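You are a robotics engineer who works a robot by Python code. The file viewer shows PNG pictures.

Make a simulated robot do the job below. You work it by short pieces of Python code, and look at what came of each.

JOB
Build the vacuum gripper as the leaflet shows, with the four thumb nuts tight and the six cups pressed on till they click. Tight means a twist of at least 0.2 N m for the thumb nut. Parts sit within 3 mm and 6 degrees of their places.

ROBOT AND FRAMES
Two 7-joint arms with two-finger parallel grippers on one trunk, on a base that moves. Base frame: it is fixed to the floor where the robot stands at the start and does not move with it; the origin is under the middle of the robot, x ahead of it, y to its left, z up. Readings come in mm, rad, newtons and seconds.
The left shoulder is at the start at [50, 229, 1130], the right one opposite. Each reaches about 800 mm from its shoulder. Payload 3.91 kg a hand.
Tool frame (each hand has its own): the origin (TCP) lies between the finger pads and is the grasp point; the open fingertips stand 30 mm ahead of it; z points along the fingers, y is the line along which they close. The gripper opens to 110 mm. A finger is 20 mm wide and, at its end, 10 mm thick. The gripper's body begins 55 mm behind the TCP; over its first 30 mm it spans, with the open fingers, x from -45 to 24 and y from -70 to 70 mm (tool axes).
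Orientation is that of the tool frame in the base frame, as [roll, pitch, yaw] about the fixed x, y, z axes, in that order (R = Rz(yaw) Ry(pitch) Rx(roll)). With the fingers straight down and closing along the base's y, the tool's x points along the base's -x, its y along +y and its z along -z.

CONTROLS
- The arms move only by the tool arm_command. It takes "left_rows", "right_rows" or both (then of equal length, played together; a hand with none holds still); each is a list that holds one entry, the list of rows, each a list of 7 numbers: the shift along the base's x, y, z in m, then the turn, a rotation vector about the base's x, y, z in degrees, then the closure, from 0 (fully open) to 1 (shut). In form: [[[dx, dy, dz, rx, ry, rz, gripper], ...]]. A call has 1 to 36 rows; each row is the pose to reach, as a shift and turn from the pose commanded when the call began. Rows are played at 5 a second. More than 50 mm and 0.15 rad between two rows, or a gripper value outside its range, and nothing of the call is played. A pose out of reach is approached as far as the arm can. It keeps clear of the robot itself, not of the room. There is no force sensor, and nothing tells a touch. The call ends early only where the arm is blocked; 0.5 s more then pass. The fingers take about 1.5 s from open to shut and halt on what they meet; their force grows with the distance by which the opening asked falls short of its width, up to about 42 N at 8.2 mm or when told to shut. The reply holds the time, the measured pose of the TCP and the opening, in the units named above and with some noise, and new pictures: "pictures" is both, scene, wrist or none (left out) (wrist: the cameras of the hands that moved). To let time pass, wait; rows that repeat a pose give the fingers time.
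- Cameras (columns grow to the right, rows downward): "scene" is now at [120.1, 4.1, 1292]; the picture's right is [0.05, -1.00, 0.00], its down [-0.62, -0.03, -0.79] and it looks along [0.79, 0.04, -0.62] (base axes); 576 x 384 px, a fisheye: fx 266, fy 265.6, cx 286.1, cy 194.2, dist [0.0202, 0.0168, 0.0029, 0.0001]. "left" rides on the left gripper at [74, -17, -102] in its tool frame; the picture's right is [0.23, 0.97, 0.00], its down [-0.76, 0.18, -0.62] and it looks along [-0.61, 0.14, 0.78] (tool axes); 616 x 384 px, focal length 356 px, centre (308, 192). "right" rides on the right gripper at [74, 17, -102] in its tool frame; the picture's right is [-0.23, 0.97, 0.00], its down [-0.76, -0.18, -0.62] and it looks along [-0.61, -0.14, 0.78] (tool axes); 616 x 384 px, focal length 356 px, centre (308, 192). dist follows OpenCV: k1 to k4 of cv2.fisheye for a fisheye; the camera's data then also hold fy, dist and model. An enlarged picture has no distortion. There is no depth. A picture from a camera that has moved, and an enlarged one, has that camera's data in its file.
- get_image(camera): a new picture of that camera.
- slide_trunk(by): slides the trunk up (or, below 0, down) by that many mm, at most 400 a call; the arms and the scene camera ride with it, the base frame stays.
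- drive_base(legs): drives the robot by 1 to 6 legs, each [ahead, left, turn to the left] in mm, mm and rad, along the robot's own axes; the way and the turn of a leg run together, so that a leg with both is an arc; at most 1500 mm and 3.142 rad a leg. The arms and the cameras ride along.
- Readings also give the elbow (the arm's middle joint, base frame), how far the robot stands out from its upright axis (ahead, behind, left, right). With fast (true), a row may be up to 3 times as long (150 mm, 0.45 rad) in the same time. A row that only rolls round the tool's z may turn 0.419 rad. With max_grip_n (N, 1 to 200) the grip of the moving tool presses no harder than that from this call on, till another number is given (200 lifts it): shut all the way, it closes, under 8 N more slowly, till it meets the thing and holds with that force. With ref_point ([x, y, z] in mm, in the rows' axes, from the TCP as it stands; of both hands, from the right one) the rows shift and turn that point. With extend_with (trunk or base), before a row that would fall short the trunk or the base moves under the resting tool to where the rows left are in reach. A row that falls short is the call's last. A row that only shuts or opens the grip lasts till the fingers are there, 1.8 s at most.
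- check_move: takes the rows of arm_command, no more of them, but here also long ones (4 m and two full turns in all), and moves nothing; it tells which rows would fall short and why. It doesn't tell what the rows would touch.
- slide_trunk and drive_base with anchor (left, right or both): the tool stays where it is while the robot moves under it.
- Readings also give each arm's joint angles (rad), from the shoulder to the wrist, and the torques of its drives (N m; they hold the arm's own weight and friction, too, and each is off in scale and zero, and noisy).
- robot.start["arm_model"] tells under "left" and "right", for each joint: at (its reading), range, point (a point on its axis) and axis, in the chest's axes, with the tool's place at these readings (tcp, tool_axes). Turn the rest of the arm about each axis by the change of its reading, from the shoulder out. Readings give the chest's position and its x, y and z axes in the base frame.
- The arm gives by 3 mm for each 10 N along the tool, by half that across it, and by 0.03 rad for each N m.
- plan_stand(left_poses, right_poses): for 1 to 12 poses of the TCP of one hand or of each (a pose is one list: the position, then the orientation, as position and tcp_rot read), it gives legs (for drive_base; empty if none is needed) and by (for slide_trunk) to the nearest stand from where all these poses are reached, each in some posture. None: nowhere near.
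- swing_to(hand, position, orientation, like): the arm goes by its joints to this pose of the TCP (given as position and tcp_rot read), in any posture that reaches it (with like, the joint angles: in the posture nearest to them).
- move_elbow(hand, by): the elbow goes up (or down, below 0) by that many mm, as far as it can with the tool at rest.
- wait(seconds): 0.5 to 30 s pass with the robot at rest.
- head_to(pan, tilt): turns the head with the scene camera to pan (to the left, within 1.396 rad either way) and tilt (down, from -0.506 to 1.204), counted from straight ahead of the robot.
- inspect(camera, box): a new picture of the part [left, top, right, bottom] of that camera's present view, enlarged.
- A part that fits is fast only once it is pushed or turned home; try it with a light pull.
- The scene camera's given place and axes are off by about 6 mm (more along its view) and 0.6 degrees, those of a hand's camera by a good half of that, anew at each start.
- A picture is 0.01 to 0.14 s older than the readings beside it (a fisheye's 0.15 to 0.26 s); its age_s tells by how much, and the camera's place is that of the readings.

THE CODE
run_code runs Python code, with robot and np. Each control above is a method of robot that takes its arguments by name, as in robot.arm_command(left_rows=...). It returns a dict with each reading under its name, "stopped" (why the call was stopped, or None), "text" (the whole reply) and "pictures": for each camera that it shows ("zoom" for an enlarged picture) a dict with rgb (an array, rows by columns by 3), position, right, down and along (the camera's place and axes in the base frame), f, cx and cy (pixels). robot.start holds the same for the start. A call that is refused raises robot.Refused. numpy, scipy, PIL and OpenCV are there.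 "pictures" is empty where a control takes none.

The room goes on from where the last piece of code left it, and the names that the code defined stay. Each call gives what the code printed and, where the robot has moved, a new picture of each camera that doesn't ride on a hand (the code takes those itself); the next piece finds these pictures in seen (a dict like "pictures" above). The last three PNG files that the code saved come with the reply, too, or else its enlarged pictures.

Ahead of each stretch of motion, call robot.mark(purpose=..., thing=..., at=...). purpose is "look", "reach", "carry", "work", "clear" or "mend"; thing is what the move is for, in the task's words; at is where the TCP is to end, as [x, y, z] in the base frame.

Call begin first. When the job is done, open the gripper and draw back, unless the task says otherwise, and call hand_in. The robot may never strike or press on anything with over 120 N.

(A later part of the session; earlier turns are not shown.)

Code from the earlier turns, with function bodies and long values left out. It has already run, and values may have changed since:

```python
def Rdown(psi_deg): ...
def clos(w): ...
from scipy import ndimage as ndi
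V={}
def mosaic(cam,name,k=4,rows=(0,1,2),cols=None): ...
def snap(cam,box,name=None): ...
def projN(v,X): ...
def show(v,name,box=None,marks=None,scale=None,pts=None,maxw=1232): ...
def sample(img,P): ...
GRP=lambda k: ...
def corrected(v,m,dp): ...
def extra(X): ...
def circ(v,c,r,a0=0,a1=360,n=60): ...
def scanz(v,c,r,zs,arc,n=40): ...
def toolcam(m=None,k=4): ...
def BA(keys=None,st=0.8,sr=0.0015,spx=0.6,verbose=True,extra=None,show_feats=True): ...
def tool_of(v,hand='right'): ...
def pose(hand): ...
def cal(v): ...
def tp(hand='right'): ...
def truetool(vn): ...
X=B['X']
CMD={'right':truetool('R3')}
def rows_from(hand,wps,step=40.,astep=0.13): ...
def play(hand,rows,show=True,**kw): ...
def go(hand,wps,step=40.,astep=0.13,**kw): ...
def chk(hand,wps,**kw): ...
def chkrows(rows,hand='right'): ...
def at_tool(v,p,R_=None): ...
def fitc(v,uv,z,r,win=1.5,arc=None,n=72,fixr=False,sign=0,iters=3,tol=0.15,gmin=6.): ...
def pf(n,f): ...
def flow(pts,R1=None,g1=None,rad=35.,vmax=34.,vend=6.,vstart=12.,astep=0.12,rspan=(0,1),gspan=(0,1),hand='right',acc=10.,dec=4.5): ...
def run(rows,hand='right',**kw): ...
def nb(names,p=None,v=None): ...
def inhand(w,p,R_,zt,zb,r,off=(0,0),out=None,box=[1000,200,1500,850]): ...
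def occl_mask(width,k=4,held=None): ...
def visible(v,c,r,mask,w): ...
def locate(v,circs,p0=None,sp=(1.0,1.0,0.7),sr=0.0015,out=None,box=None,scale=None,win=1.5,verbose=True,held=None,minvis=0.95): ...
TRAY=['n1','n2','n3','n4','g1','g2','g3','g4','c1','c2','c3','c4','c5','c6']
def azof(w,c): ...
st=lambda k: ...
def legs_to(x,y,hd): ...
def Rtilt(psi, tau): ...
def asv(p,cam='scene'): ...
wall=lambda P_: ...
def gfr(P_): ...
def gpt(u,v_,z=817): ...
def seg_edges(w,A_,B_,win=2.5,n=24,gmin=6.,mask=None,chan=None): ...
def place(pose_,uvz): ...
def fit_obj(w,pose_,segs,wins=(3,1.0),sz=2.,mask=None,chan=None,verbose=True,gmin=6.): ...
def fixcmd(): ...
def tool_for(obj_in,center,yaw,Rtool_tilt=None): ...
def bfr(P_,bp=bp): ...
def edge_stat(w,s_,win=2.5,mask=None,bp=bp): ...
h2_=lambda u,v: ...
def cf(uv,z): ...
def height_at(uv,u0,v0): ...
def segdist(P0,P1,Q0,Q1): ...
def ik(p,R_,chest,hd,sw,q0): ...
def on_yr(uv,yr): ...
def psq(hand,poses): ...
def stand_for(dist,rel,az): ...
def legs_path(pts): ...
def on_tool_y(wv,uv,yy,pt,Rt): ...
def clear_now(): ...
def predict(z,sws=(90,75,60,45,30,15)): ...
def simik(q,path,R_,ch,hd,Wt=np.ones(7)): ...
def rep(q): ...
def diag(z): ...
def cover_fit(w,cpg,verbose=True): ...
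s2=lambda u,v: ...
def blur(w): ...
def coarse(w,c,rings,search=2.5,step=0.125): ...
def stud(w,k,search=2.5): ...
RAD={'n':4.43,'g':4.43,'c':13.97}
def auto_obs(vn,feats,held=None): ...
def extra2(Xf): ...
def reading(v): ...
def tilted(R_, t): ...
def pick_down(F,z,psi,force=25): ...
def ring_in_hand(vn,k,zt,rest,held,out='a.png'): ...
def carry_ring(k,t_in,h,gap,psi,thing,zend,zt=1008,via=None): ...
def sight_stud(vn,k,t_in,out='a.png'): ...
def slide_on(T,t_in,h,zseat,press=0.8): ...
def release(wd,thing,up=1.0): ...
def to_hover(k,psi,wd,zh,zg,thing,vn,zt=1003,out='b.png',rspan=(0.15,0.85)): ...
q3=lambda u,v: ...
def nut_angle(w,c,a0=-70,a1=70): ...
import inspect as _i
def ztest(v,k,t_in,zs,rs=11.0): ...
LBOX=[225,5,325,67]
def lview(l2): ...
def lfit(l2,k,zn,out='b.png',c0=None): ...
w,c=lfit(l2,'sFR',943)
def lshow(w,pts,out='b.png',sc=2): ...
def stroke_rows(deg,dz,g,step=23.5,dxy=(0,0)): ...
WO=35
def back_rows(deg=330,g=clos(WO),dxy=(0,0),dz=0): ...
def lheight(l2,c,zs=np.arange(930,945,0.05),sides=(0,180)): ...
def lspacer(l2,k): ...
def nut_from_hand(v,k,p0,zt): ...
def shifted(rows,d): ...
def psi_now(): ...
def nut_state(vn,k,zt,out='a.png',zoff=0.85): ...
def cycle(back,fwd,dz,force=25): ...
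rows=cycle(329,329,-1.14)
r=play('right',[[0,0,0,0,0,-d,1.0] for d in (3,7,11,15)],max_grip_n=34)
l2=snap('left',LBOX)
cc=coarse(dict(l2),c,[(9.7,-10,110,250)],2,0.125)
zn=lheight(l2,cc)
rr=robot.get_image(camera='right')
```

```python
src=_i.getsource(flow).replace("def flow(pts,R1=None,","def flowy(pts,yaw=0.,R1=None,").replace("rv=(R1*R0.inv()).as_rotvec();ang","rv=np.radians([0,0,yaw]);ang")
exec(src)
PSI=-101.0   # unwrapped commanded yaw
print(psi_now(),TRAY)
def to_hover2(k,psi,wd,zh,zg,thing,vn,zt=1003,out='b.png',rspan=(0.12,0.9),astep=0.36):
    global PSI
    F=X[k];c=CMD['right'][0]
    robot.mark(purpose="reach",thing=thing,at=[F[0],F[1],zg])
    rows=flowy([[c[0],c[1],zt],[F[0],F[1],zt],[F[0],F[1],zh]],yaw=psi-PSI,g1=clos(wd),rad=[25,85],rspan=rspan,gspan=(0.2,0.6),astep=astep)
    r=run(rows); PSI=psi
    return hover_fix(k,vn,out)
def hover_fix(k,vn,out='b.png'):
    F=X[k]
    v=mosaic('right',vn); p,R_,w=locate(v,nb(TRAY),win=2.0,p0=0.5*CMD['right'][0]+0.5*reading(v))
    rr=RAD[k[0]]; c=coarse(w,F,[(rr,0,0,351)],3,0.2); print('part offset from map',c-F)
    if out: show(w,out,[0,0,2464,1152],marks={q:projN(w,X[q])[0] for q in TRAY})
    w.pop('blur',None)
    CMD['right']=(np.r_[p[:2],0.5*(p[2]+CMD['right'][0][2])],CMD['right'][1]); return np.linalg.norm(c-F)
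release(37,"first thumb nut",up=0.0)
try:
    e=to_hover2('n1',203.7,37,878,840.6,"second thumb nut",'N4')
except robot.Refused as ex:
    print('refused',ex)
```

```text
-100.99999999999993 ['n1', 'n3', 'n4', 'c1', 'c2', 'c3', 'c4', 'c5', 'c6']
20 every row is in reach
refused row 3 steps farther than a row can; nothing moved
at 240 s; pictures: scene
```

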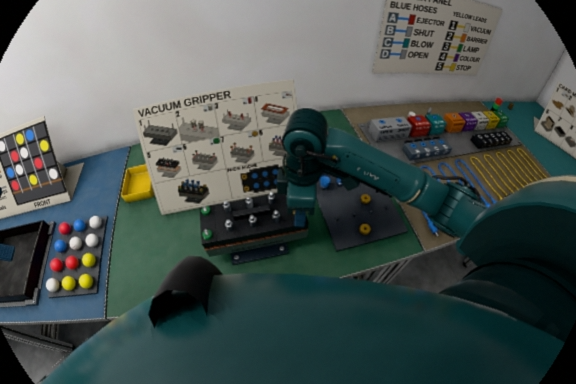

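```python
def hover_fix(k,vn,out='b.png'):
    F=X[k]
    v=mosaic('right',vn); p0=0.55*CMD['right'][0]+0.45*reading(v); w=at_tool(v,p0)
    rr=RAD[k[0]]; c=coarse(w,F,[(rr,0,0,351)],4,0.2); f=fitc(w,c,F[2],rr,win=0.45,gmin=2,iters=2); pf('part',f); print('part offset from map',f['c']-F,'p0-cmd',p0-CMD['right'][0])
    if out: show(w,out,[0,0,2464,1152],marks={q:projN(w,X[q])[0] for q in TRAY if (X[q]-w['position'])@w['along']>20},pts=[f['E']])
    w.pop('blur',None)
    CMD['right']=(np.r_[p0[:2]-(f['c']-F)[:2],p0[2]],CMD['right'][1]); return np.linalg.norm(f['c']-F)
e=to_hover2('n1',53.7,37,878,840.6,"second thumb nut",'N4',astep=0.143,rspan=(0.06,0.97))
```

```text
22 every row is in reach
t 244.5 stopped None right [ 575.4 -105.8  879. ] rpy deg [-179.79    0.06   53.57] w 36.9
   q [ 0.7   1.21 -1.19  2.   -2.02  1.3   0.08] tau [ 7.43  6.79  7.35  1.54 -0.05 -0.14 -0.03] elbow [408.8, -340.5, 1158.4] chest z 1249.6
   cmd [ 574.64 -104.51  878.  ]
part (array([ 575.31, -103.43,  821.91]), 'r 4.43 inl 0.94 rms 0.06')
part offset from map [0.67 1.07 0.  ] p0-cmd [ 0.15 -0.55  0.34]
at 245 s; pictures: scene, b.png
```

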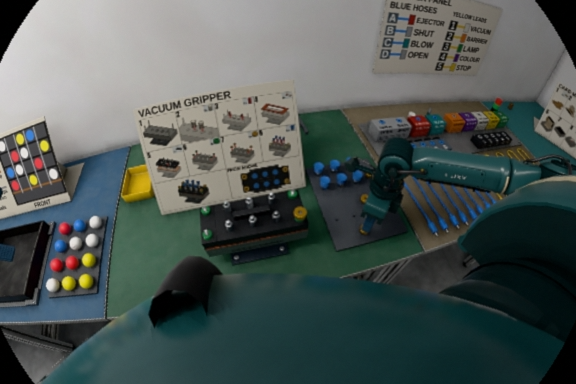

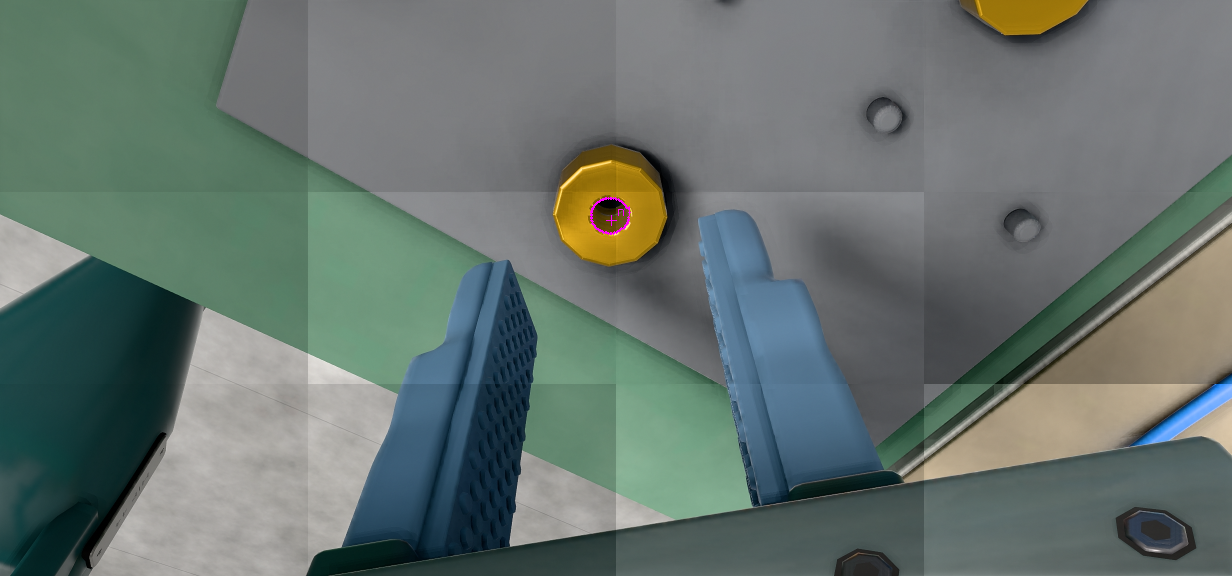

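```python
def nut_in_hand(vn,k,out='a.png'):
    v=mosaic('right',vn); p0=0.6*CMD['right'][0]+0.4*reading(v); w=at_tool(v,p0); R_=tool_of(v)[1]; zt=X[k][2]
    c=coarse(w,np.r_[p0[:2],zt],[(4.43,0,0,351)],3,0.2); f=fitc(w,c,zt,4.43,win=0.45,gmin=2,iters=2); pf('hole',f)
    t=R_.inv().apply(f['c']-p0); print('in tool',t,'p0',p0)
    show(w,out,[900,300,1600,900],pts=[f['E']],scale=1.2); w.pop('blur',None)
    CMD['right']=(np.r_[CMD['right'][0][:2],p0[2]],CMD['right'][1]); return t
r=pick_down(X['n1'],840.4,53.7,force=30); TRAY.remove('n1')
t_in=nut_in_hand('N5','n1')
def test_stud(k,psi,zs=952):
    c=CMD['right'][0]; S_=X[k]; d=lambda p:list((np.array(p)-c)/1000); y=psi-PSI
    rows=[d([c[0],c[1],1008])+[0,0,y*0.2,1],d([S_[0],S_[1],1008])+[0,0,y,1],d([S_[0],S_[1],zs])+[0,0,y,1]]+[d([S_[0],S_[1],zs])+[0,0,y-a,1] for a in (110,220,330,340,350)]
    print(k,psi,robot.check_move(right_rows=[rows])['text'][:400])
for ps in (225,235,245,255): test_stud('sBL',ps)
```

```text
t 245.7 stopped None right [ 574.6 -102.2  841.2] rpy deg [-179.79    0.17   53.46] w 36.9
   q [ 0.65  1.15 -1.22  1.92 -2.08  1.24  0.07] tau [ 7.46  6.52  7.15  1.75 -0.09 -0.16 -0.05] elbow [410.0, -327.0, 1141.7] chest z 1249.6
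   cmd [ 574.64 -104.51  840.4 ]
t 246.7 stopped None right [ 574.5 -102.1  841. ] rpy deg [-179.85    0.06   53.97] w 25.6
   q [ 0.65  1.15 -1.22  1.92 -2.08  1.23  0.07] tau [ 7.89  6.79  7.36  1.54 -0.01 -0.05 -0.09] elbow [410.0, -327.0, 1141.7] chest z 1249.6
   cmd [ 574.64 -104.51  840.4 ]
hole (array([ 573.83, -104.5 ,  821.91]), 'r 4.46 inl 0.96 rms 0.07')
in tool [-0.96 -0.16 18.69] p0 [ 574.61 -103.83  840.59]
sBL 225 right hand would fall short: row 8 (row 8: joint 5, 6, 7 at its end (1 is at the shoulder); short by 1.0 mm and 0.14 rad; another posture of the arm reaches the last pose; with extend_with the robot looks for a place from which the rows are in reach)
sBL 235 every row is in reach
sBL 245 every row is in reach
sBL 255 every row is in reach
at 247 s; pictures: scene, a.png
```

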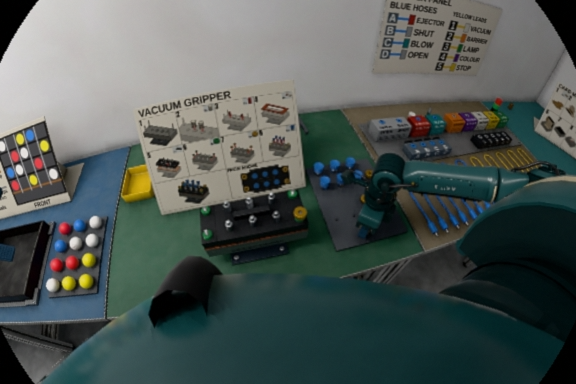

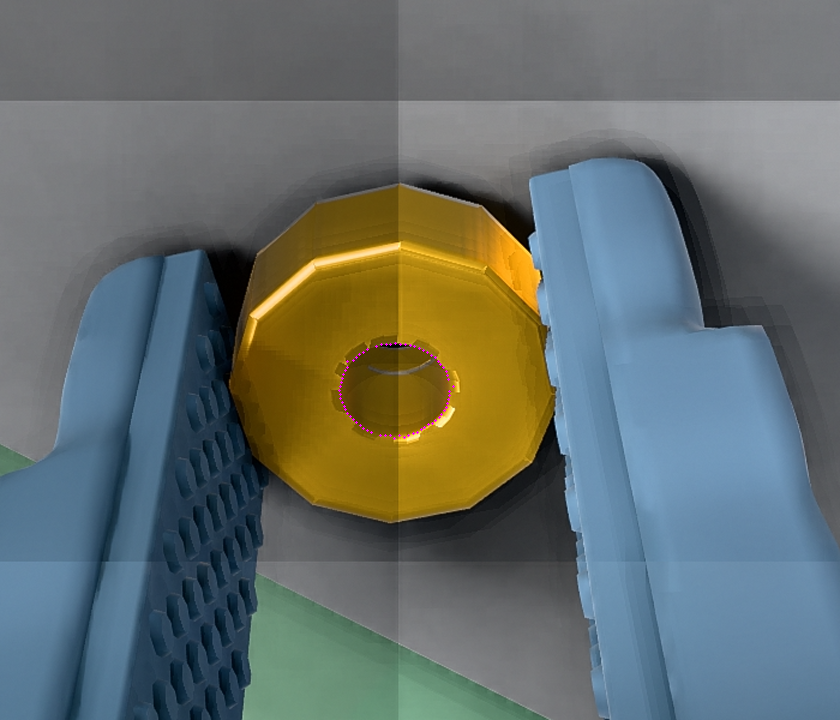

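```python
def carry_nut(k,t_in,psi,thing,gap=31,zt=1008):
    global PSI
    S_=X[k]; R_=Rdown(psi); off=R_.apply(t_in)[:2]; T=S_[:2]-off; zh=S_[2]+gap+t_in[2]+14; c=CMD['right'][0]
    robot.mark(purpose="carry",thing=thing,at=[T[0],T[1],936.1+t_in[2]])
    zt=max(zt,zh+12)
    r=run(flowy([[c[0],c[1],zt],[T[0],T[1],zt],[T[0],T[1],zh]],yaw=psi-PSI,rad=[70,20],rspan=(0.04,0.96),astep=0.143)); PSI=psi
    print([l for l in r['text'].split('\n') if 'allow' in l]); return r
r=carry_nut('sBL',t_in,245,"second thumb nut")
T=sight_stud('N6','sBL',t_in); print(T)
```

```text
27 every row is in reach
t 252.5 stopped None right [610.  275.2 994.7] rpy deg [ 179.91    0.17 -115.05] w 25.6
   q [ 1.31  0.08 -1.44  1.35 -1.85  1.62 -2.82] tau [14.67 -0.46  8.16  0.94 -0.01 -0.09 -0.05] elbow [559.0, -21.7, 1174.3] chest z 1250.7
   cmd [610.15 273.27 994.19]
["right joints allow a turn about the tool's z of: [5.934, -0.175]"]
stud [ 0.03 -0.81  0.  ] (np.float64(1.0), 0.027725476415856567)
hole (array([610.76, 274.78, 975.51]), 'r 4.45 inl 1.00 rms 0.02')
slip [0.   0.03 0.  ] tilt [-0.38  3.73]
shift needed [-0.03 -1.52] z0 994.1943611923084
[610.16 273.17]
at 253 s; pictures: scene, a.png
```

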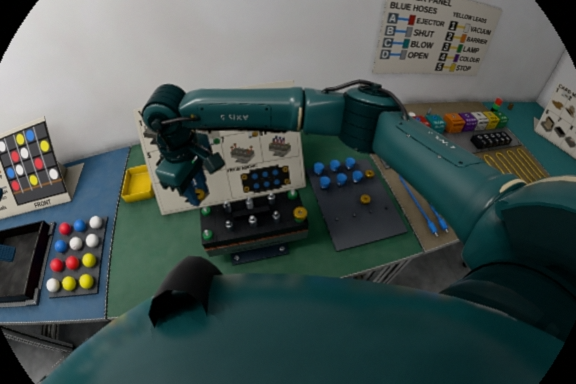

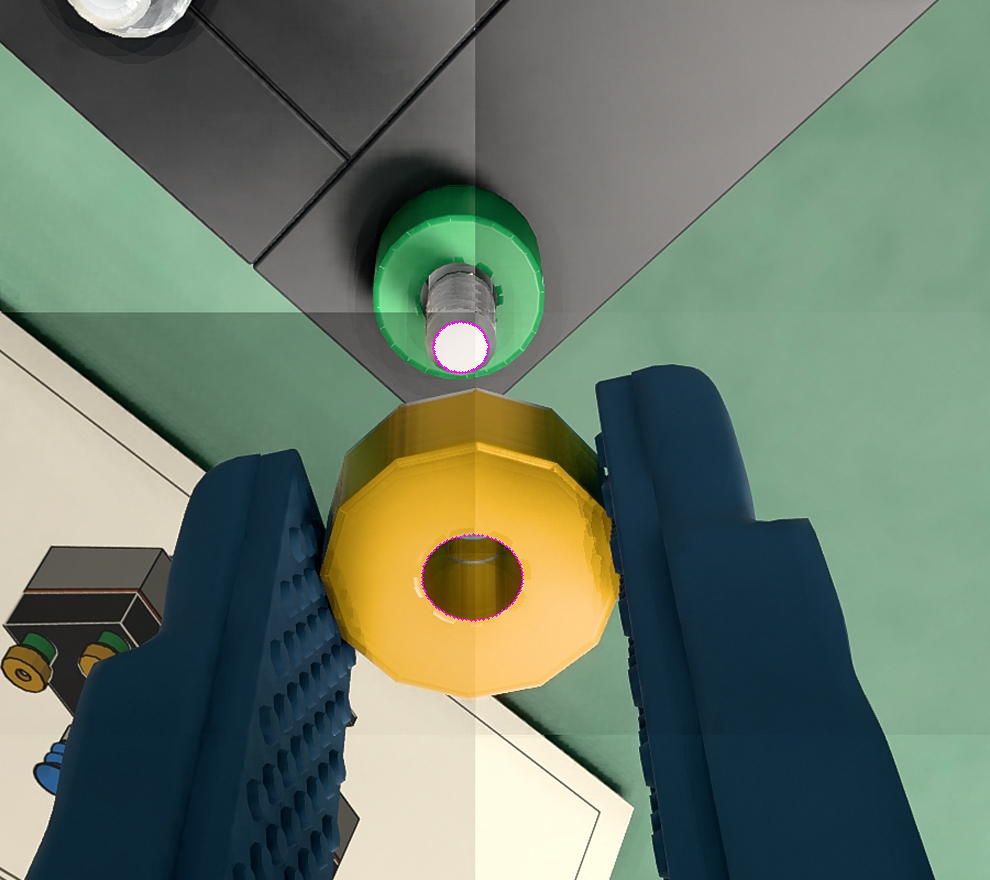

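```python
def nut_down(T,t_in,press=1.5):
    z1=930.5+3+t_in[2]+14; z2=936.5+t_in[2]-press
    r=go('right',[dict(p=[T[0],T[1],z1],step=13),dict(p=[T[0],T[1],z1-6],step=3),dict(p=[T[0],T[1],z2],step=4)])
    p,_=pose('right'); dz=0.5*(p[2]+r['right_position'][2])-z2; print('   above command by %.1f'%dz); return dz
def lbox(k):
    l=snap('left',[0,0,616,384]); u,v_=projN(l,X[k])[0]; v_=max(v_,33); return [u-45,v_-32+4,u+55,v_+30+4]
def depth_of_tip(vn,k,out='a.png'):
    """height of the nut's top over the stud's tip, from the tip seen in the hole"""
    v=mosaic('right',vn); p0=0.5*CMD['right'][0]+0.5*reading(v); w=at_tool(v,p0); zt=NT[0]
    c_=coarse(w,np.r_[X[k][:2],zt],[(4.43,0,0,351)],4,0.2); f=fitc(w,c_,zt,4.43,win=0.45,gmin=2,iters=2); hc=f['c']
    img=blur(w); az=azof(w,hc); best=[]
    for d in np.arange(0.5,9,0.05):
        th=np.radians(az+np.linspace(-45,45,30)); o=[]
        for rr in (2.85,3.15):
            o.append(sample(img,projN(w,np.c_[hc[0]+rr*np.cos(th),hc[1]+rr*np.sin(th),np.full(30,zt-d)])))
        best.append(((o[0]-o[1]).sum(),d))
    d=max(best)[1]; a=nut_angle(w,hc); ps=tool_of(v)[1].as_euler('xyz',degrees=True)[2]; t=tool_of(v)[1].inv().apply(hc-p0)
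    print('   tip %.2f under the top; flat %.1f (%.2f); psi %.2f vs cmd %.2f; nut in tool'%(d,a[0],a[1],ps,(PSI+180)%360-180),t)
    if out: show(w,out,[900,200,1600,800],pts=[f['E'],circ(w,hc-[0,0,d],3.0,n=30)],scale=1.3)
    w.pop('blur',None); return d,a[0],t
dz=nut_down(T,t_in); NT=[936.9]
depth_of_tip('N7','sBL')
LB2=lbox('sBL'); l2=snap('left',LB2); lshow(l2,[])
```

```text
t 254.2 stopped None right [611.  272.9 955.9] rpy deg [ 179.62    0.11 -114.94] w 25.6
   q [ 1.24  0.07 -1.46  1.32 -1.91  1.57 -2.84] tau [14.34 -0.58  7.29  0.71 -0.31 -0.01 -0.05] elbow [553.3, -22.3, 1152.9] chest z 1251.1
   cmd [610.16 273.17 953.69]
   above command by 2.5
   tip 6.25 under the top; flat 5.0 (0.06); psi -115.04 vs cmd -115.00; nut in tool [-0.48  0.01 18.03]
at 254 s; pictures: scene, a.png, b.png
```

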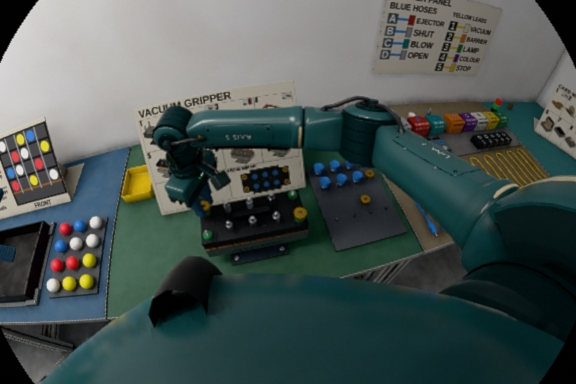

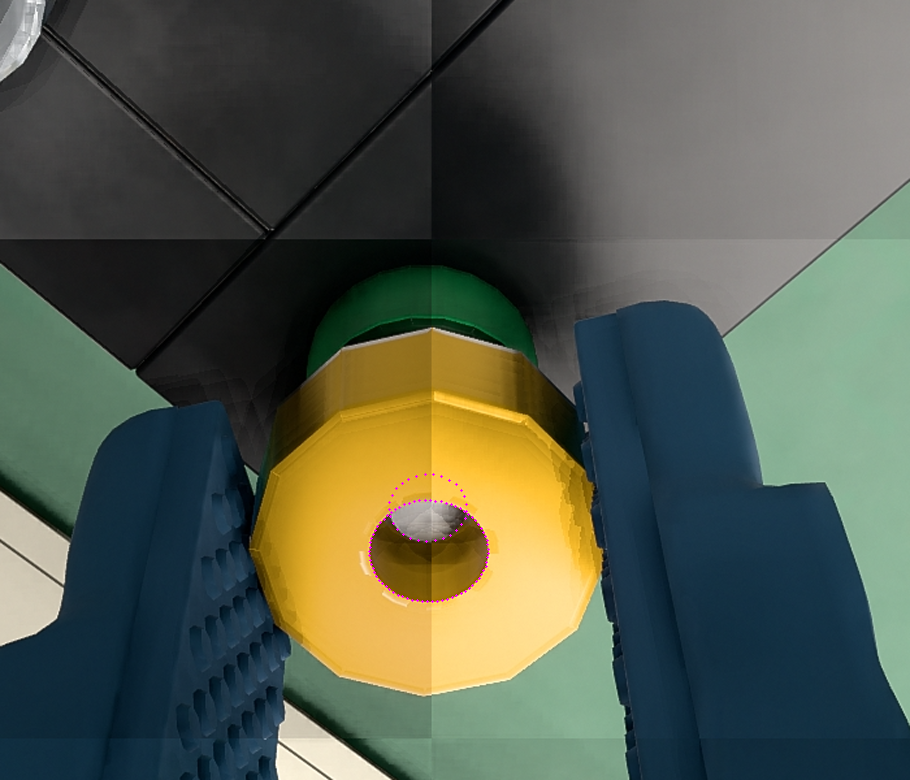

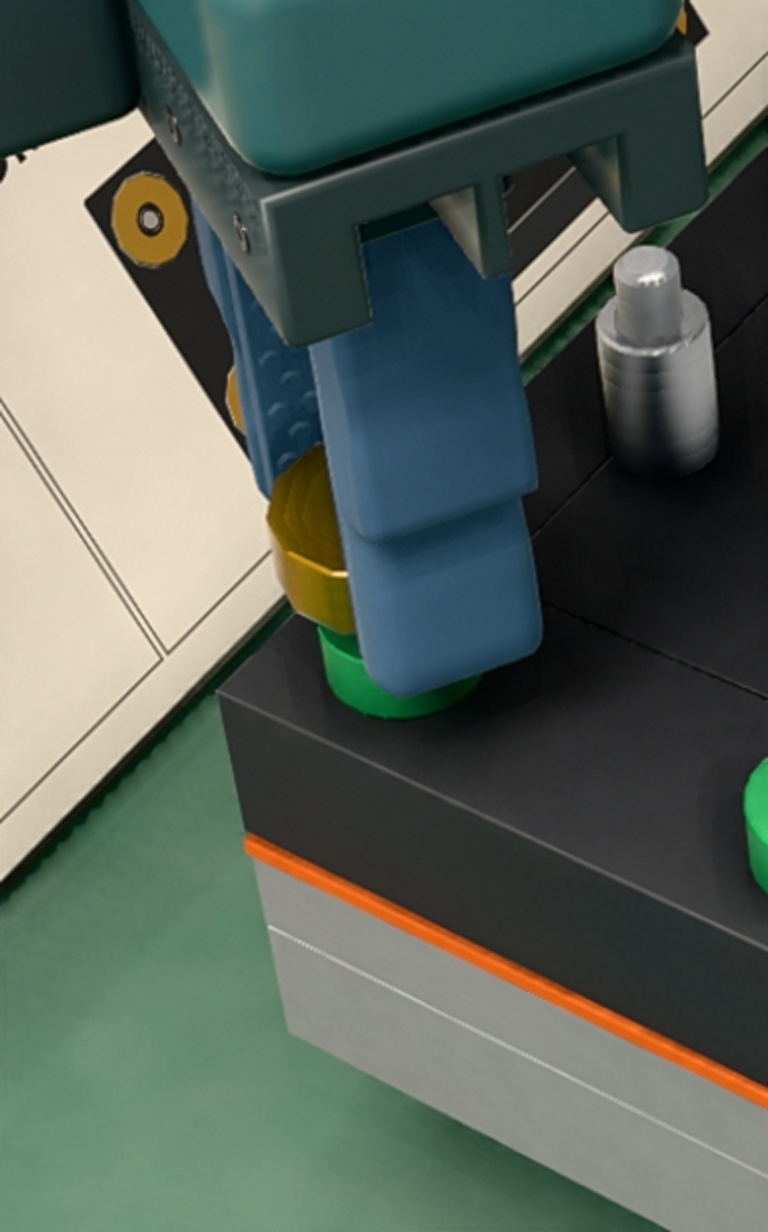

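```python
def orbit_rows(deg,dz,t,step=23.5):
    n=int(np.ceil(abs(deg)/step)); o0=Rdown(PSI).apply([t[0],t[1],0]); rows=[]
    for i in range(1,n+1):
        d=o0-Rdown(PSI-deg*i/n).apply([t[0],t[1],0]); rows.append([d[0]/1000,d[1]/1000,dz/1000*i/n,0,0,-deg*i/n,1.0])
    return rows
robot.mark(purpose="work",thing="second thumb nut",at=[X['sBL'][0],X['sBL'][1],949.5])
try:
    r=play('right',orbit_rows(329,-1.0,[-0.8,-0.1]),max_grip_n=35); PSI-=329
    NT=[935.8]; d,a,t=depth_of_tip('N8','sBL')
except robot.Refused as ex: print('refused',ex)
```

```text
t 257.5 stopped None right [610.6 273.9 955.3] rpy deg [179.97  -0.23 -83.88] w 25.6
   q [ 0.97 -0.02 -1.07  1.31 -2.31  1.83  2.75] tau [12.4  -1.58  6.28  1.59 -0.32 -0.24 -0.01] elbow [516.1, -3.4, 1084.3] chest z 1248.5
   cmd [610.57 273.05 952.69]
   tip 6.20 under the top; flat 6.0 (0.11); psi -83.76 vs cmd -84.00; nut in tool [-0.34  0.01 17.86]
at 257 s; pictures: scene, a.png
```

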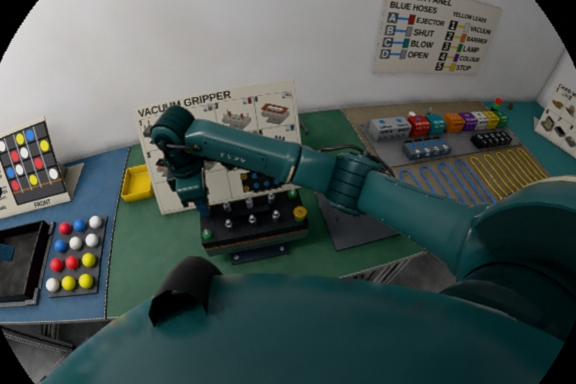

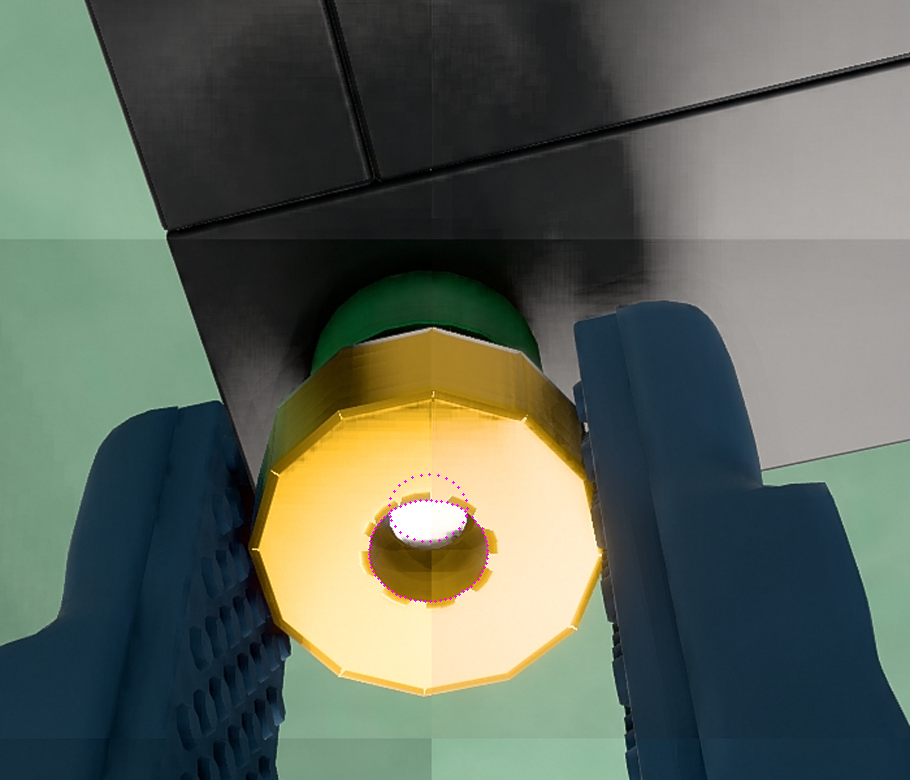

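```python
def tip_profile(v,k,zt,cmd=None):
    p0=reading(v); w=at_tool(v,p0)
    c_=coarse(w,np.r_[X[k][:2],zt],[(4.43,0,0,351)],4,0.2); f=fitc(w,c_,zt,4.43,win=0.45,gmin=2,iters=2); hc=f['c']
    az=np.radians(azof(w,hc)); u=np.array([np.cos(az),np.sin(az),0]); n=np.array([-u[1],u[0],0])
    s=np.arange(-4.2,4.2,0.02); P=hc+s[:,None,None]*u+np.linspace(-0.8,0.8,9)[None,:,None]*n
    I=sample(w['rgb'].astype(np.float32),projN(w,P.reshape(-1,3))).reshape(len(s),9,3).mean(1)
    b=ndi.gaussian_filter1d(I[:,2],3); g=np.gradient(b); i=np.argmin(g[10:-5])+10
    d=w['position']-hc; slope=np.linalg.norm(d[:2]+0)/d[2]
    dep=(3.0-s[i])/((np.linalg.norm(d[:2])+s[i])/d[2])
    w.pop('blur',None); return round(dep,2)
for nm,zt in [('nut1_b1',936.95),('nut1_s2m',935.75),('nut1_b2m',935.75),('nut1_g2m',935.75),('nut1_s3m',934.85),('nut1_s4m',933.65),('nut1_s5a',932.9),('nut1_s5b',932.2),('nut1_s5c',932.2)]:
    print(nm,zt,tip_profile(V[nm],'sFR',zt))
print(tip_profile(V['N7'],'sBL',936.9),tip_profile(V['N8'],'sBL',936))
```

```text
nut1_b1 936.95 6.33
nut1_s2m 935.75 6.31
nut1_b2m 935.75 5.08
nut1_g2m 935.75 5.07
nut1_s3m 934.85 4.02
nut1_s4m 933.65 2.92
nut1_s5a 932.9 2.53
nut1_s5b 932.2 1.88
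nut1_s5c 932.2 1.85
6.35 6.48
at 257 s; pictures: none, as the robot has not moved
```

```python
def cycle(back,fwd,dz,dxy=(0,0),slow_end=0):
    g=clos(WO)
    rows=back_rows(back,dxy=dxy); last=rows[-1]
    rows+=[list(last),last[:6]+[1.0]]
    for a in stroke_rows(fwd,dz,1.0):
        rows.append([last[0],last[1],a[2],0,0,a[5]+back,1.0])
    return rows
def do_cycle(back,fwd,dz=-1.15,dxy=(0,0),force=35):
    global PSI
    r=play('right',cycle(back,fwd,dz,dxy),max_grip_n=force); PSI+=back-fwd
    print('   tau7',r['right_joint torques'][6],'yaw lag %.2f'%((np.degrees(r['right_tcp_rot'][2])-PSI+180)%360-180),[l for l in r['text'].split('\n') if 'allow' in l]); return r
r=do_cycle(334,337,dxy=(0.02,0.8)); NT=[934.7]; depth_of_tip('N9','sBL','a.png'); print(tip_profile(V['N9'],'sBL',934.7))
assert not r['stopped'] and r['right_joint torques'][6]<0.1
r=do_cycle(337,337); NT=[933.5]; depth_of_tip('N10','sBL','b.png'); print(tip_profile(V['N10'],'sBL',933.5))
```

```text
t 265.8 stopped None right [610.9 273.4 952.7] rpy deg [179.91  -0.29 -86.69] w 24.1
   q [ 0.97 -0.02 -1.07  1.31 -2.31  1.82  2.8 ] tau [15.86 -2.01  7.    3.46 -0.12 -0.16 -0.15] elbow [510.9, -4.1, 1083.1] chest z 1248.5
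   cmd [610.59 273.85 951.54]
   tau7 -0.15 yaw lag 0.31 ["right joints allow a turn about the tool's z of: [0.524, -5.934]"]
   tip 3.95 under the top; flat 25.5 (0.16); psi -86.81 vs cmd -87.00; nut in tool [-0.3  -0.13 16.93]
4.01
t 273.7 stopped None right [610.9 273.7 952.7] rpy deg [179.91   0.06 -87.15] w 25.9
   q [ 0.97 -0.01 -1.08  1.31 -2.3   1.81  2.81] tau [14.87 -1.14  7.41  2.19 -0.85 -0.22 -0.01] elbow [516.0, -5.4, 1085.5] chest z 1249.0
   cmd [610.59 273.85 950.39]
   tau7 -0.01 yaw lag -0.15 ["right joints allow a turn about the tool's z of: [0.524, -5.934]"]
   tip 2.75 under the top; flat 19.0 (0.15); psi -87.02 vs cmd -87.00; nut in tool [ 0.3  -0.07 17.64]
2.78
at 274 s; pictures: scene, a.png, b.png
```

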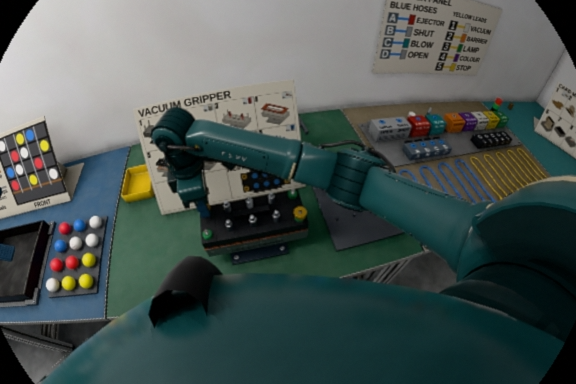

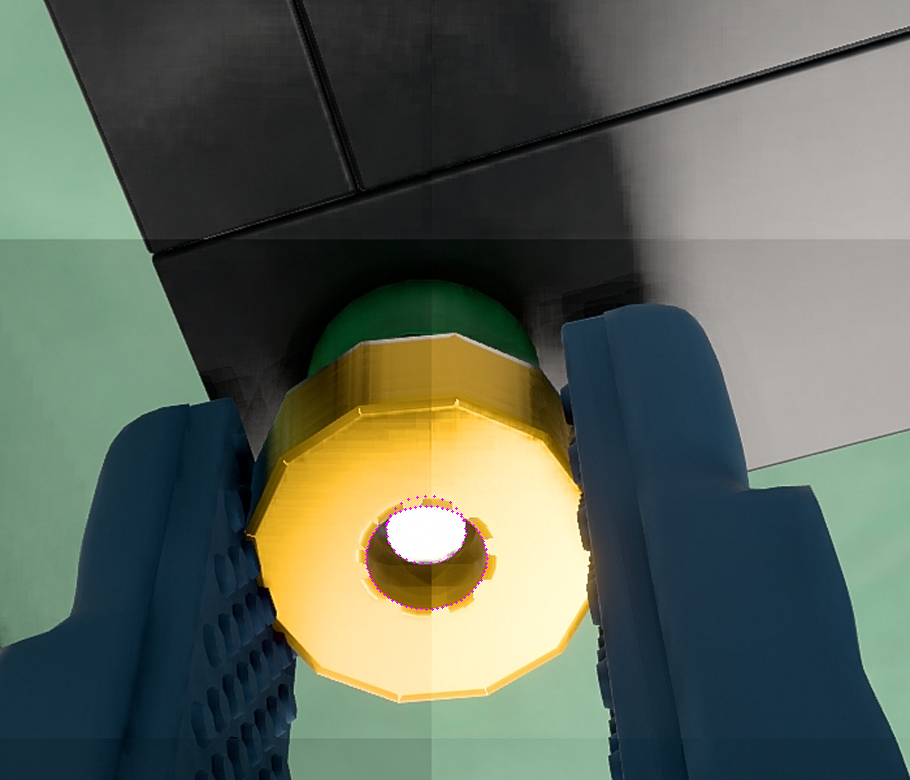

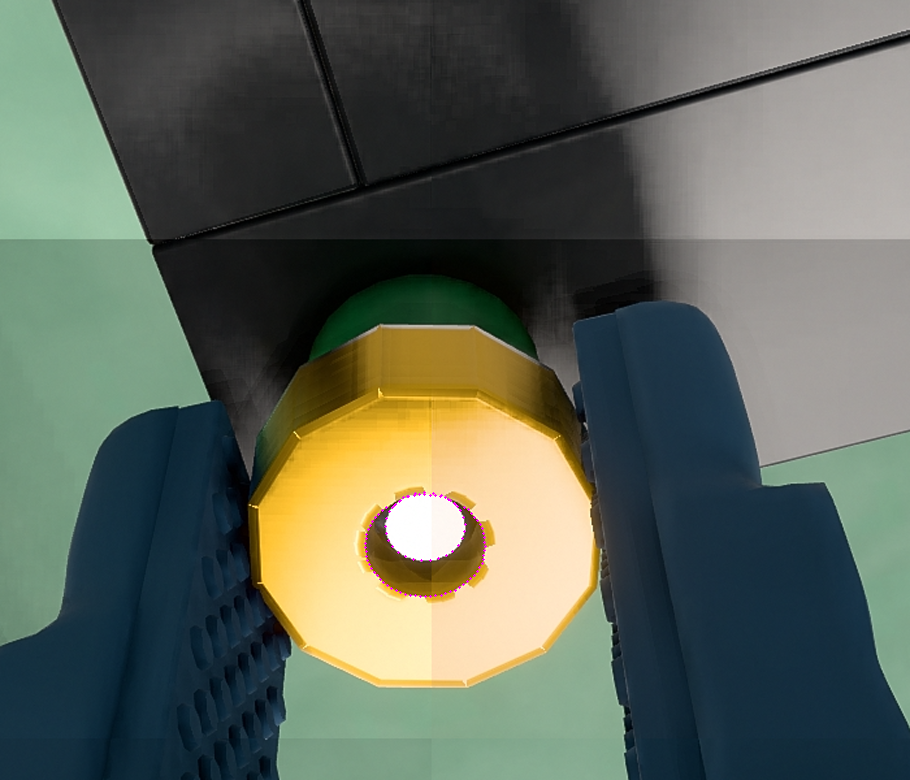

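```python
def last_cycle(back,free,extra=45,force=40):
    global PSI
    g=clos(WO); rows=back_rows(back); last=rows[-1]; rows+=[list(last),last[:6]+[1.0]]
    n=int(np.ceil((free-10)/23.5)); angs=list(np.linspace(0,free-10,n+1)[1:])+list(free-10+(extra+10)*np.array([0.33,0.6,0.82,1.0]))
    for a in angs: rows.append([0,0,-min(a,free)/360*1.25/1000,0,0,back-a,1.0])
    r=play('right',rows,max_grip_n=force); PSI+=back-angs[-1]
    print('   tau7',r['right_joint torques'][6],'yaw lag %.2f'%((np.degrees(r['right_tcp_rot'][2])-PSI+180)%360-180),[l for l in r['text'].split('\n') if 'allow' in l]); return r
r=last_cycle(337,262); NT=[932.3]; depth_of_tip('N11','sBL','a.png'); print(tip_profile(V['N11'],'sBL',932.3))
```

```text
t 281.9 stopped None right [610.4 272.9 950.8] rpy deg [179.91   0.06 -56.84] w 25.9
   q [ 1.04  0.02 -1.18  1.31 -2.19  1.75  2.32] tau [13.13 -1.65  6.49  2.2  -0.09 -0.23  0.05] elbow [525.9, -9.0, 1099.1] chest z 1249.0
   cmd [610.59 273.85 949.48]
   tau7 0.05 yaw lag 0.16 ["right joints allow a turn about the tool's z of: [1.047, -5.411]"]
   tip 1.95 under the top; flat 6.8 (0.04); psi -56.74 vs cmd -57.00; nut in tool [-0.78 -0.2  18.03]
2.01
at 282 s; pictures: scene, a.png
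```

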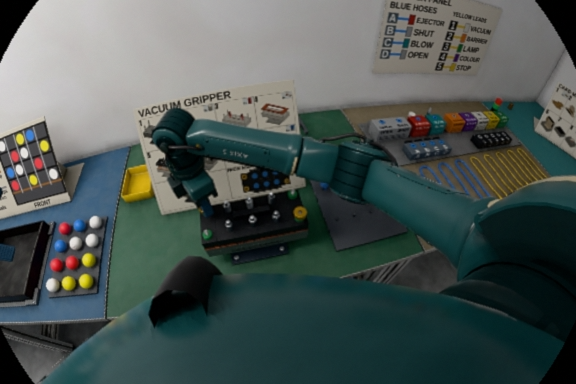

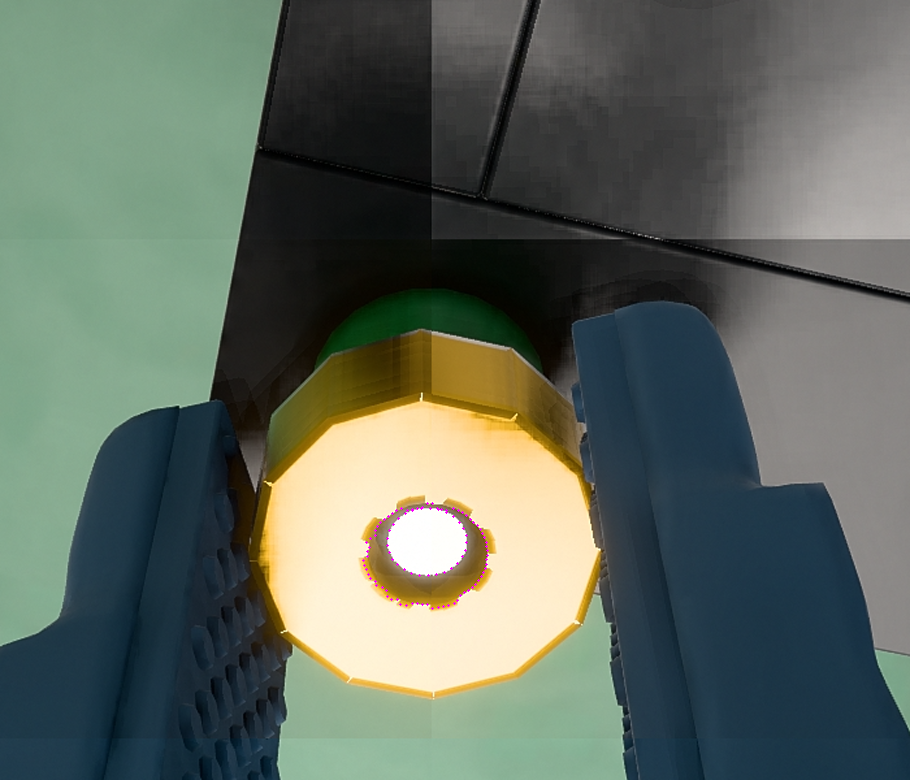

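```python
def turn_on(angs,force=40):
    global PSI
    r=play('right',[[0,0,0,0,0,-d,1.0] for d in angs],max_grip_n=force); PSI-=angs[-1]
    print('   tau7',r['right_joint torques'][6],'yaw lag %.2f'%((np.degrees(r['right_tcp_rot'][2])-PSI+180)%360-180),[l for l in r['text'].split('\n') if 'allow' in l]); return r
r=turn_on([9,19,28]); depth_of_tip('N12','sBL','a.png'); print(tip_profile(V['N12'],'sBL',932.3))
```

```text
t 283.0 stopped None right [609.9 273.4 950.4] rpy deg [179.97   0.11 -84.05] w 24.7
   q [ 0.99  0.   -1.11  1.31 -2.26  1.79  2.77] tau [12.35 -1.16  6.57  2.28 -0.13 -0.02  0.52] elbow [519.4, -8.2, 1088.2] chest z 1249.0
   cmd [610.59 273.85 949.48]
   tau7 0.52 yaw lag 0.95 ["right joints allow a turn about the tool's z of: [0.524, -5.934]"]
   tip 1.85 under the top; flat 6.0 (0.09); psi -84.19 vs cmd -85.00; nut in tool [-0.1  -0.13 17.56]
1.89
at 283 s; pictures: scene, a.png
```

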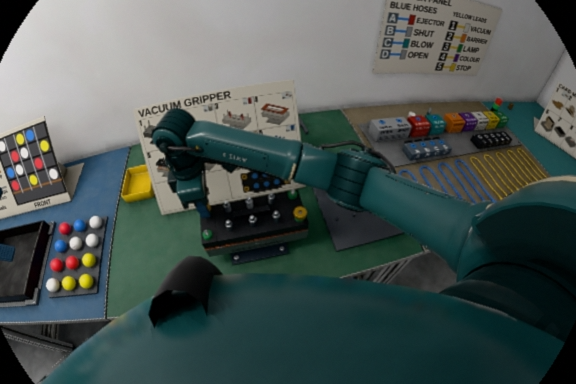

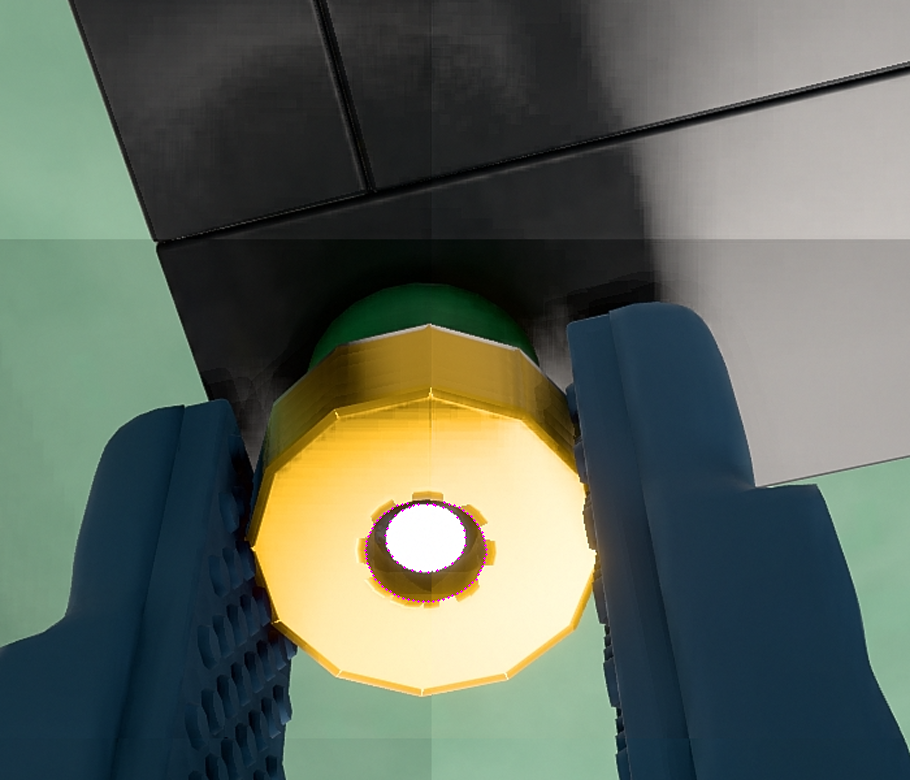

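```python
release(37,"second thumb nut",up=0.0)
e=to_hover2('n3',72.2,37,878,840.6,"third thumb nut",'N13',astep=0.143,rspan=(0.05,0.97))
```

```text
23 every row is in reach
t 288.7 stopped None right [ 668.2 -134.5  876.6] rpy deg [-179.85    0.11   72.36] w 37.0
   q [ 0.94  1.1  -1.32  1.62 -1.87  1.28 -0.52] tau [10.07  5.63  8.05  0.67 -0.07 -0.13 -0.05] elbow [447.8, -314.8, 1160.1] chest z 1249.0
   cmd [ 668.07 -133.85  878.  ]
part (array([ 668.33, -133.37,  821.91]), 'r 4.47 inl 0.96 rms 0.11')
part offset from map [0.26 0.48 0.  ] p0-cmd [ 0.06 -0.09 -0.6 ]
at 289 s; pictures: scene, b.png
```

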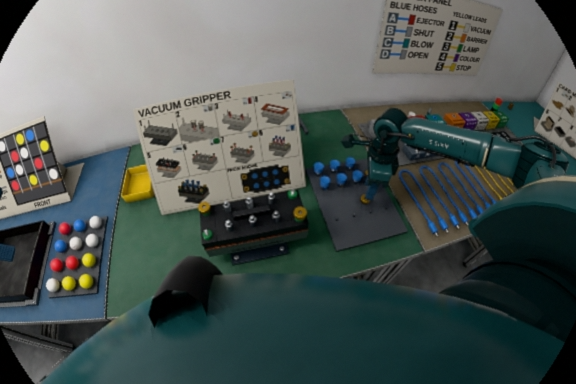

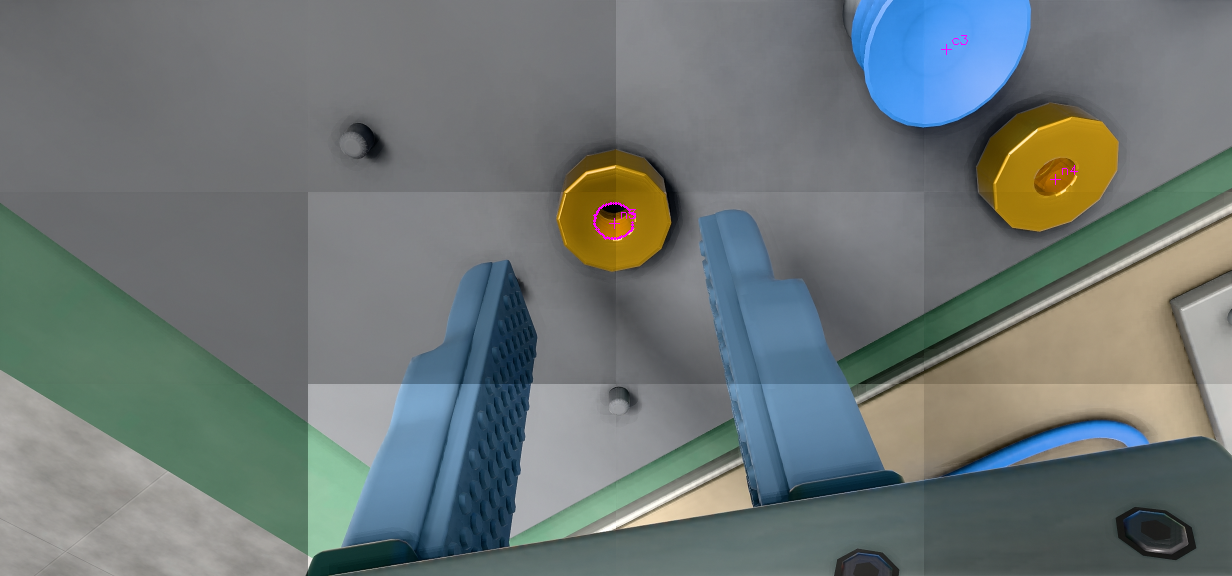

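```python
r=pick_down(X['n3'],840.6,72.2,force=30); TRAY.remove('n3')
t_in=nut_in_hand('N14','n3')
for ps in (235,245,255,265,275): test_stud('sFL',ps)
```

```text
t 289.9 stopped None right [ 668.3 -133.6  840.6] rpy deg [-179.85    0.11   72.36] w 37.0
   q [ 0.89  1.05 -1.34  1.55 -1.9   1.21 -0.53] tau [10.23  6.31  7.8   0.93 -0.05 -0.1  -0.05] elbow [451.2, -304.7, 1142.2] chest z 1249.0
   cmd [ 668.07 -133.85  840.6 ]
t 290.8 stopped None right [ 668.4 -133.6  840.6] rpy deg [-179.85    0.11   72.36] w 26.1
   q [ 0.89  1.05 -1.34  1.55 -1.9   1.21 -0.53] tau [10.47  5.96  7.76  0.89  0.02 -0.06 -0.06] elbow [451.2, -304.7, 1142.2] chest z 1249.0
   cmd [ 668.07 -133.85  840.6 ]
hole (array([ 667.86, -133.89,  821.91]), 'r 4.48 inl 0.97 rms 0.11')
in tool [ 0.05 -0.07 18.74] p0 [ 667.99 -133.91  840.65]
sFL 235 right hand would fall short: row 7, 8 (row 7: joint 6, 7 at its end (1 is at the shoulder); short by 2.0 mm and 0.122 rad; another posture of the arm reaches the last pose; with extend_with the robot looks for a place from which the rows are in reach)
sFL 245 right hand would fall short: row 8 (row 8: joint 6, 7 at its end (1 is at the shoulder); short by 2.0 mm and 0.122 rad; another posture of the arm reaches the last pose; with extend_with the robot looks for a place from which the rows are in reach)
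sFL 255 every row is in reach
sFL 265 every row is in reach
sFL 275 right hand would fall short: row 2, 3 (row 2: joint 7 at its end (1 is at the shoulder); short by 13.0 mm and 0.087 rad; another posture of the arm reaches the last pose; with extend_with the robot looks for a place from which the rows are in reach)
at 291 s; pictures: scene, a.png
```

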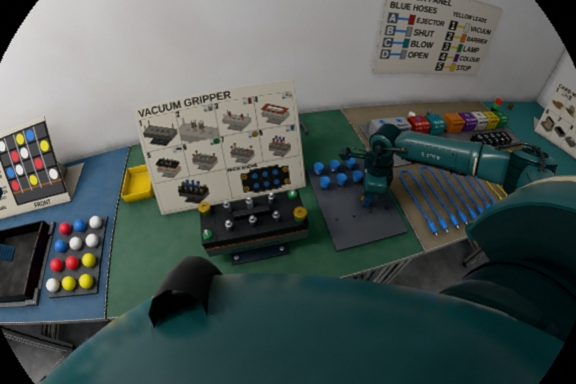

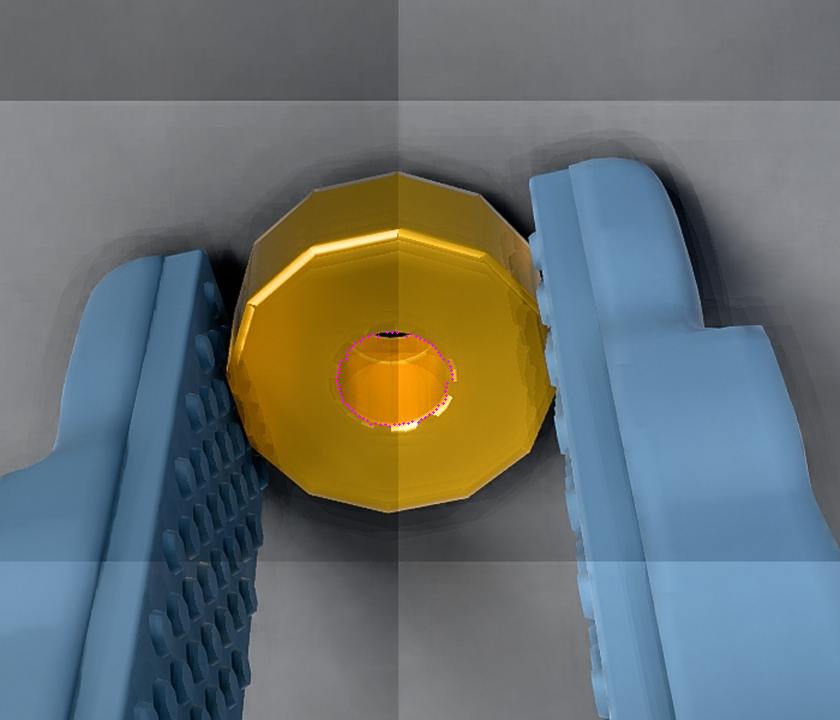

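```python
r=carry_nut('sFL',t_in,254,"third thumb nut")
T=sight_stud('N15','sFL',t_in); print(T)
```

```text
26 every row is in reach
t 296.3 stopped None right [550.1 267.4 995.5] rpy deg [-179.79   -0.06 -105.94] w 26.1
   q [ 1.33  0.12 -1.51  1.59 -1.81  1.62 -2.76] tau [13.22 -0.78  8.39  0.43 -0.07 -0.11 -0.03] elbow [560.5, -32.5, 1179.5] chest z 1248.8
   cmd [549.1  266.79 994.24]
["right joints allow a turn about the tool's z of: [5.934, -0.175]"]
stud [-0.98 -0.64  0.  ] (np.float64(1.0), 0.04817911823692079)
hole (array([549.63, 266.77, 976.05]), 'r 4.43 inl 1.00 rms 0.04')
slip [ 0.02 -0.01  0.  ] tilt [ 4.64 -3.73]
shift needed [-1.46 -0.69] z0 994.7902862367494
[548.99 266.87]
at 296 s; pictures: scene, a.png
```

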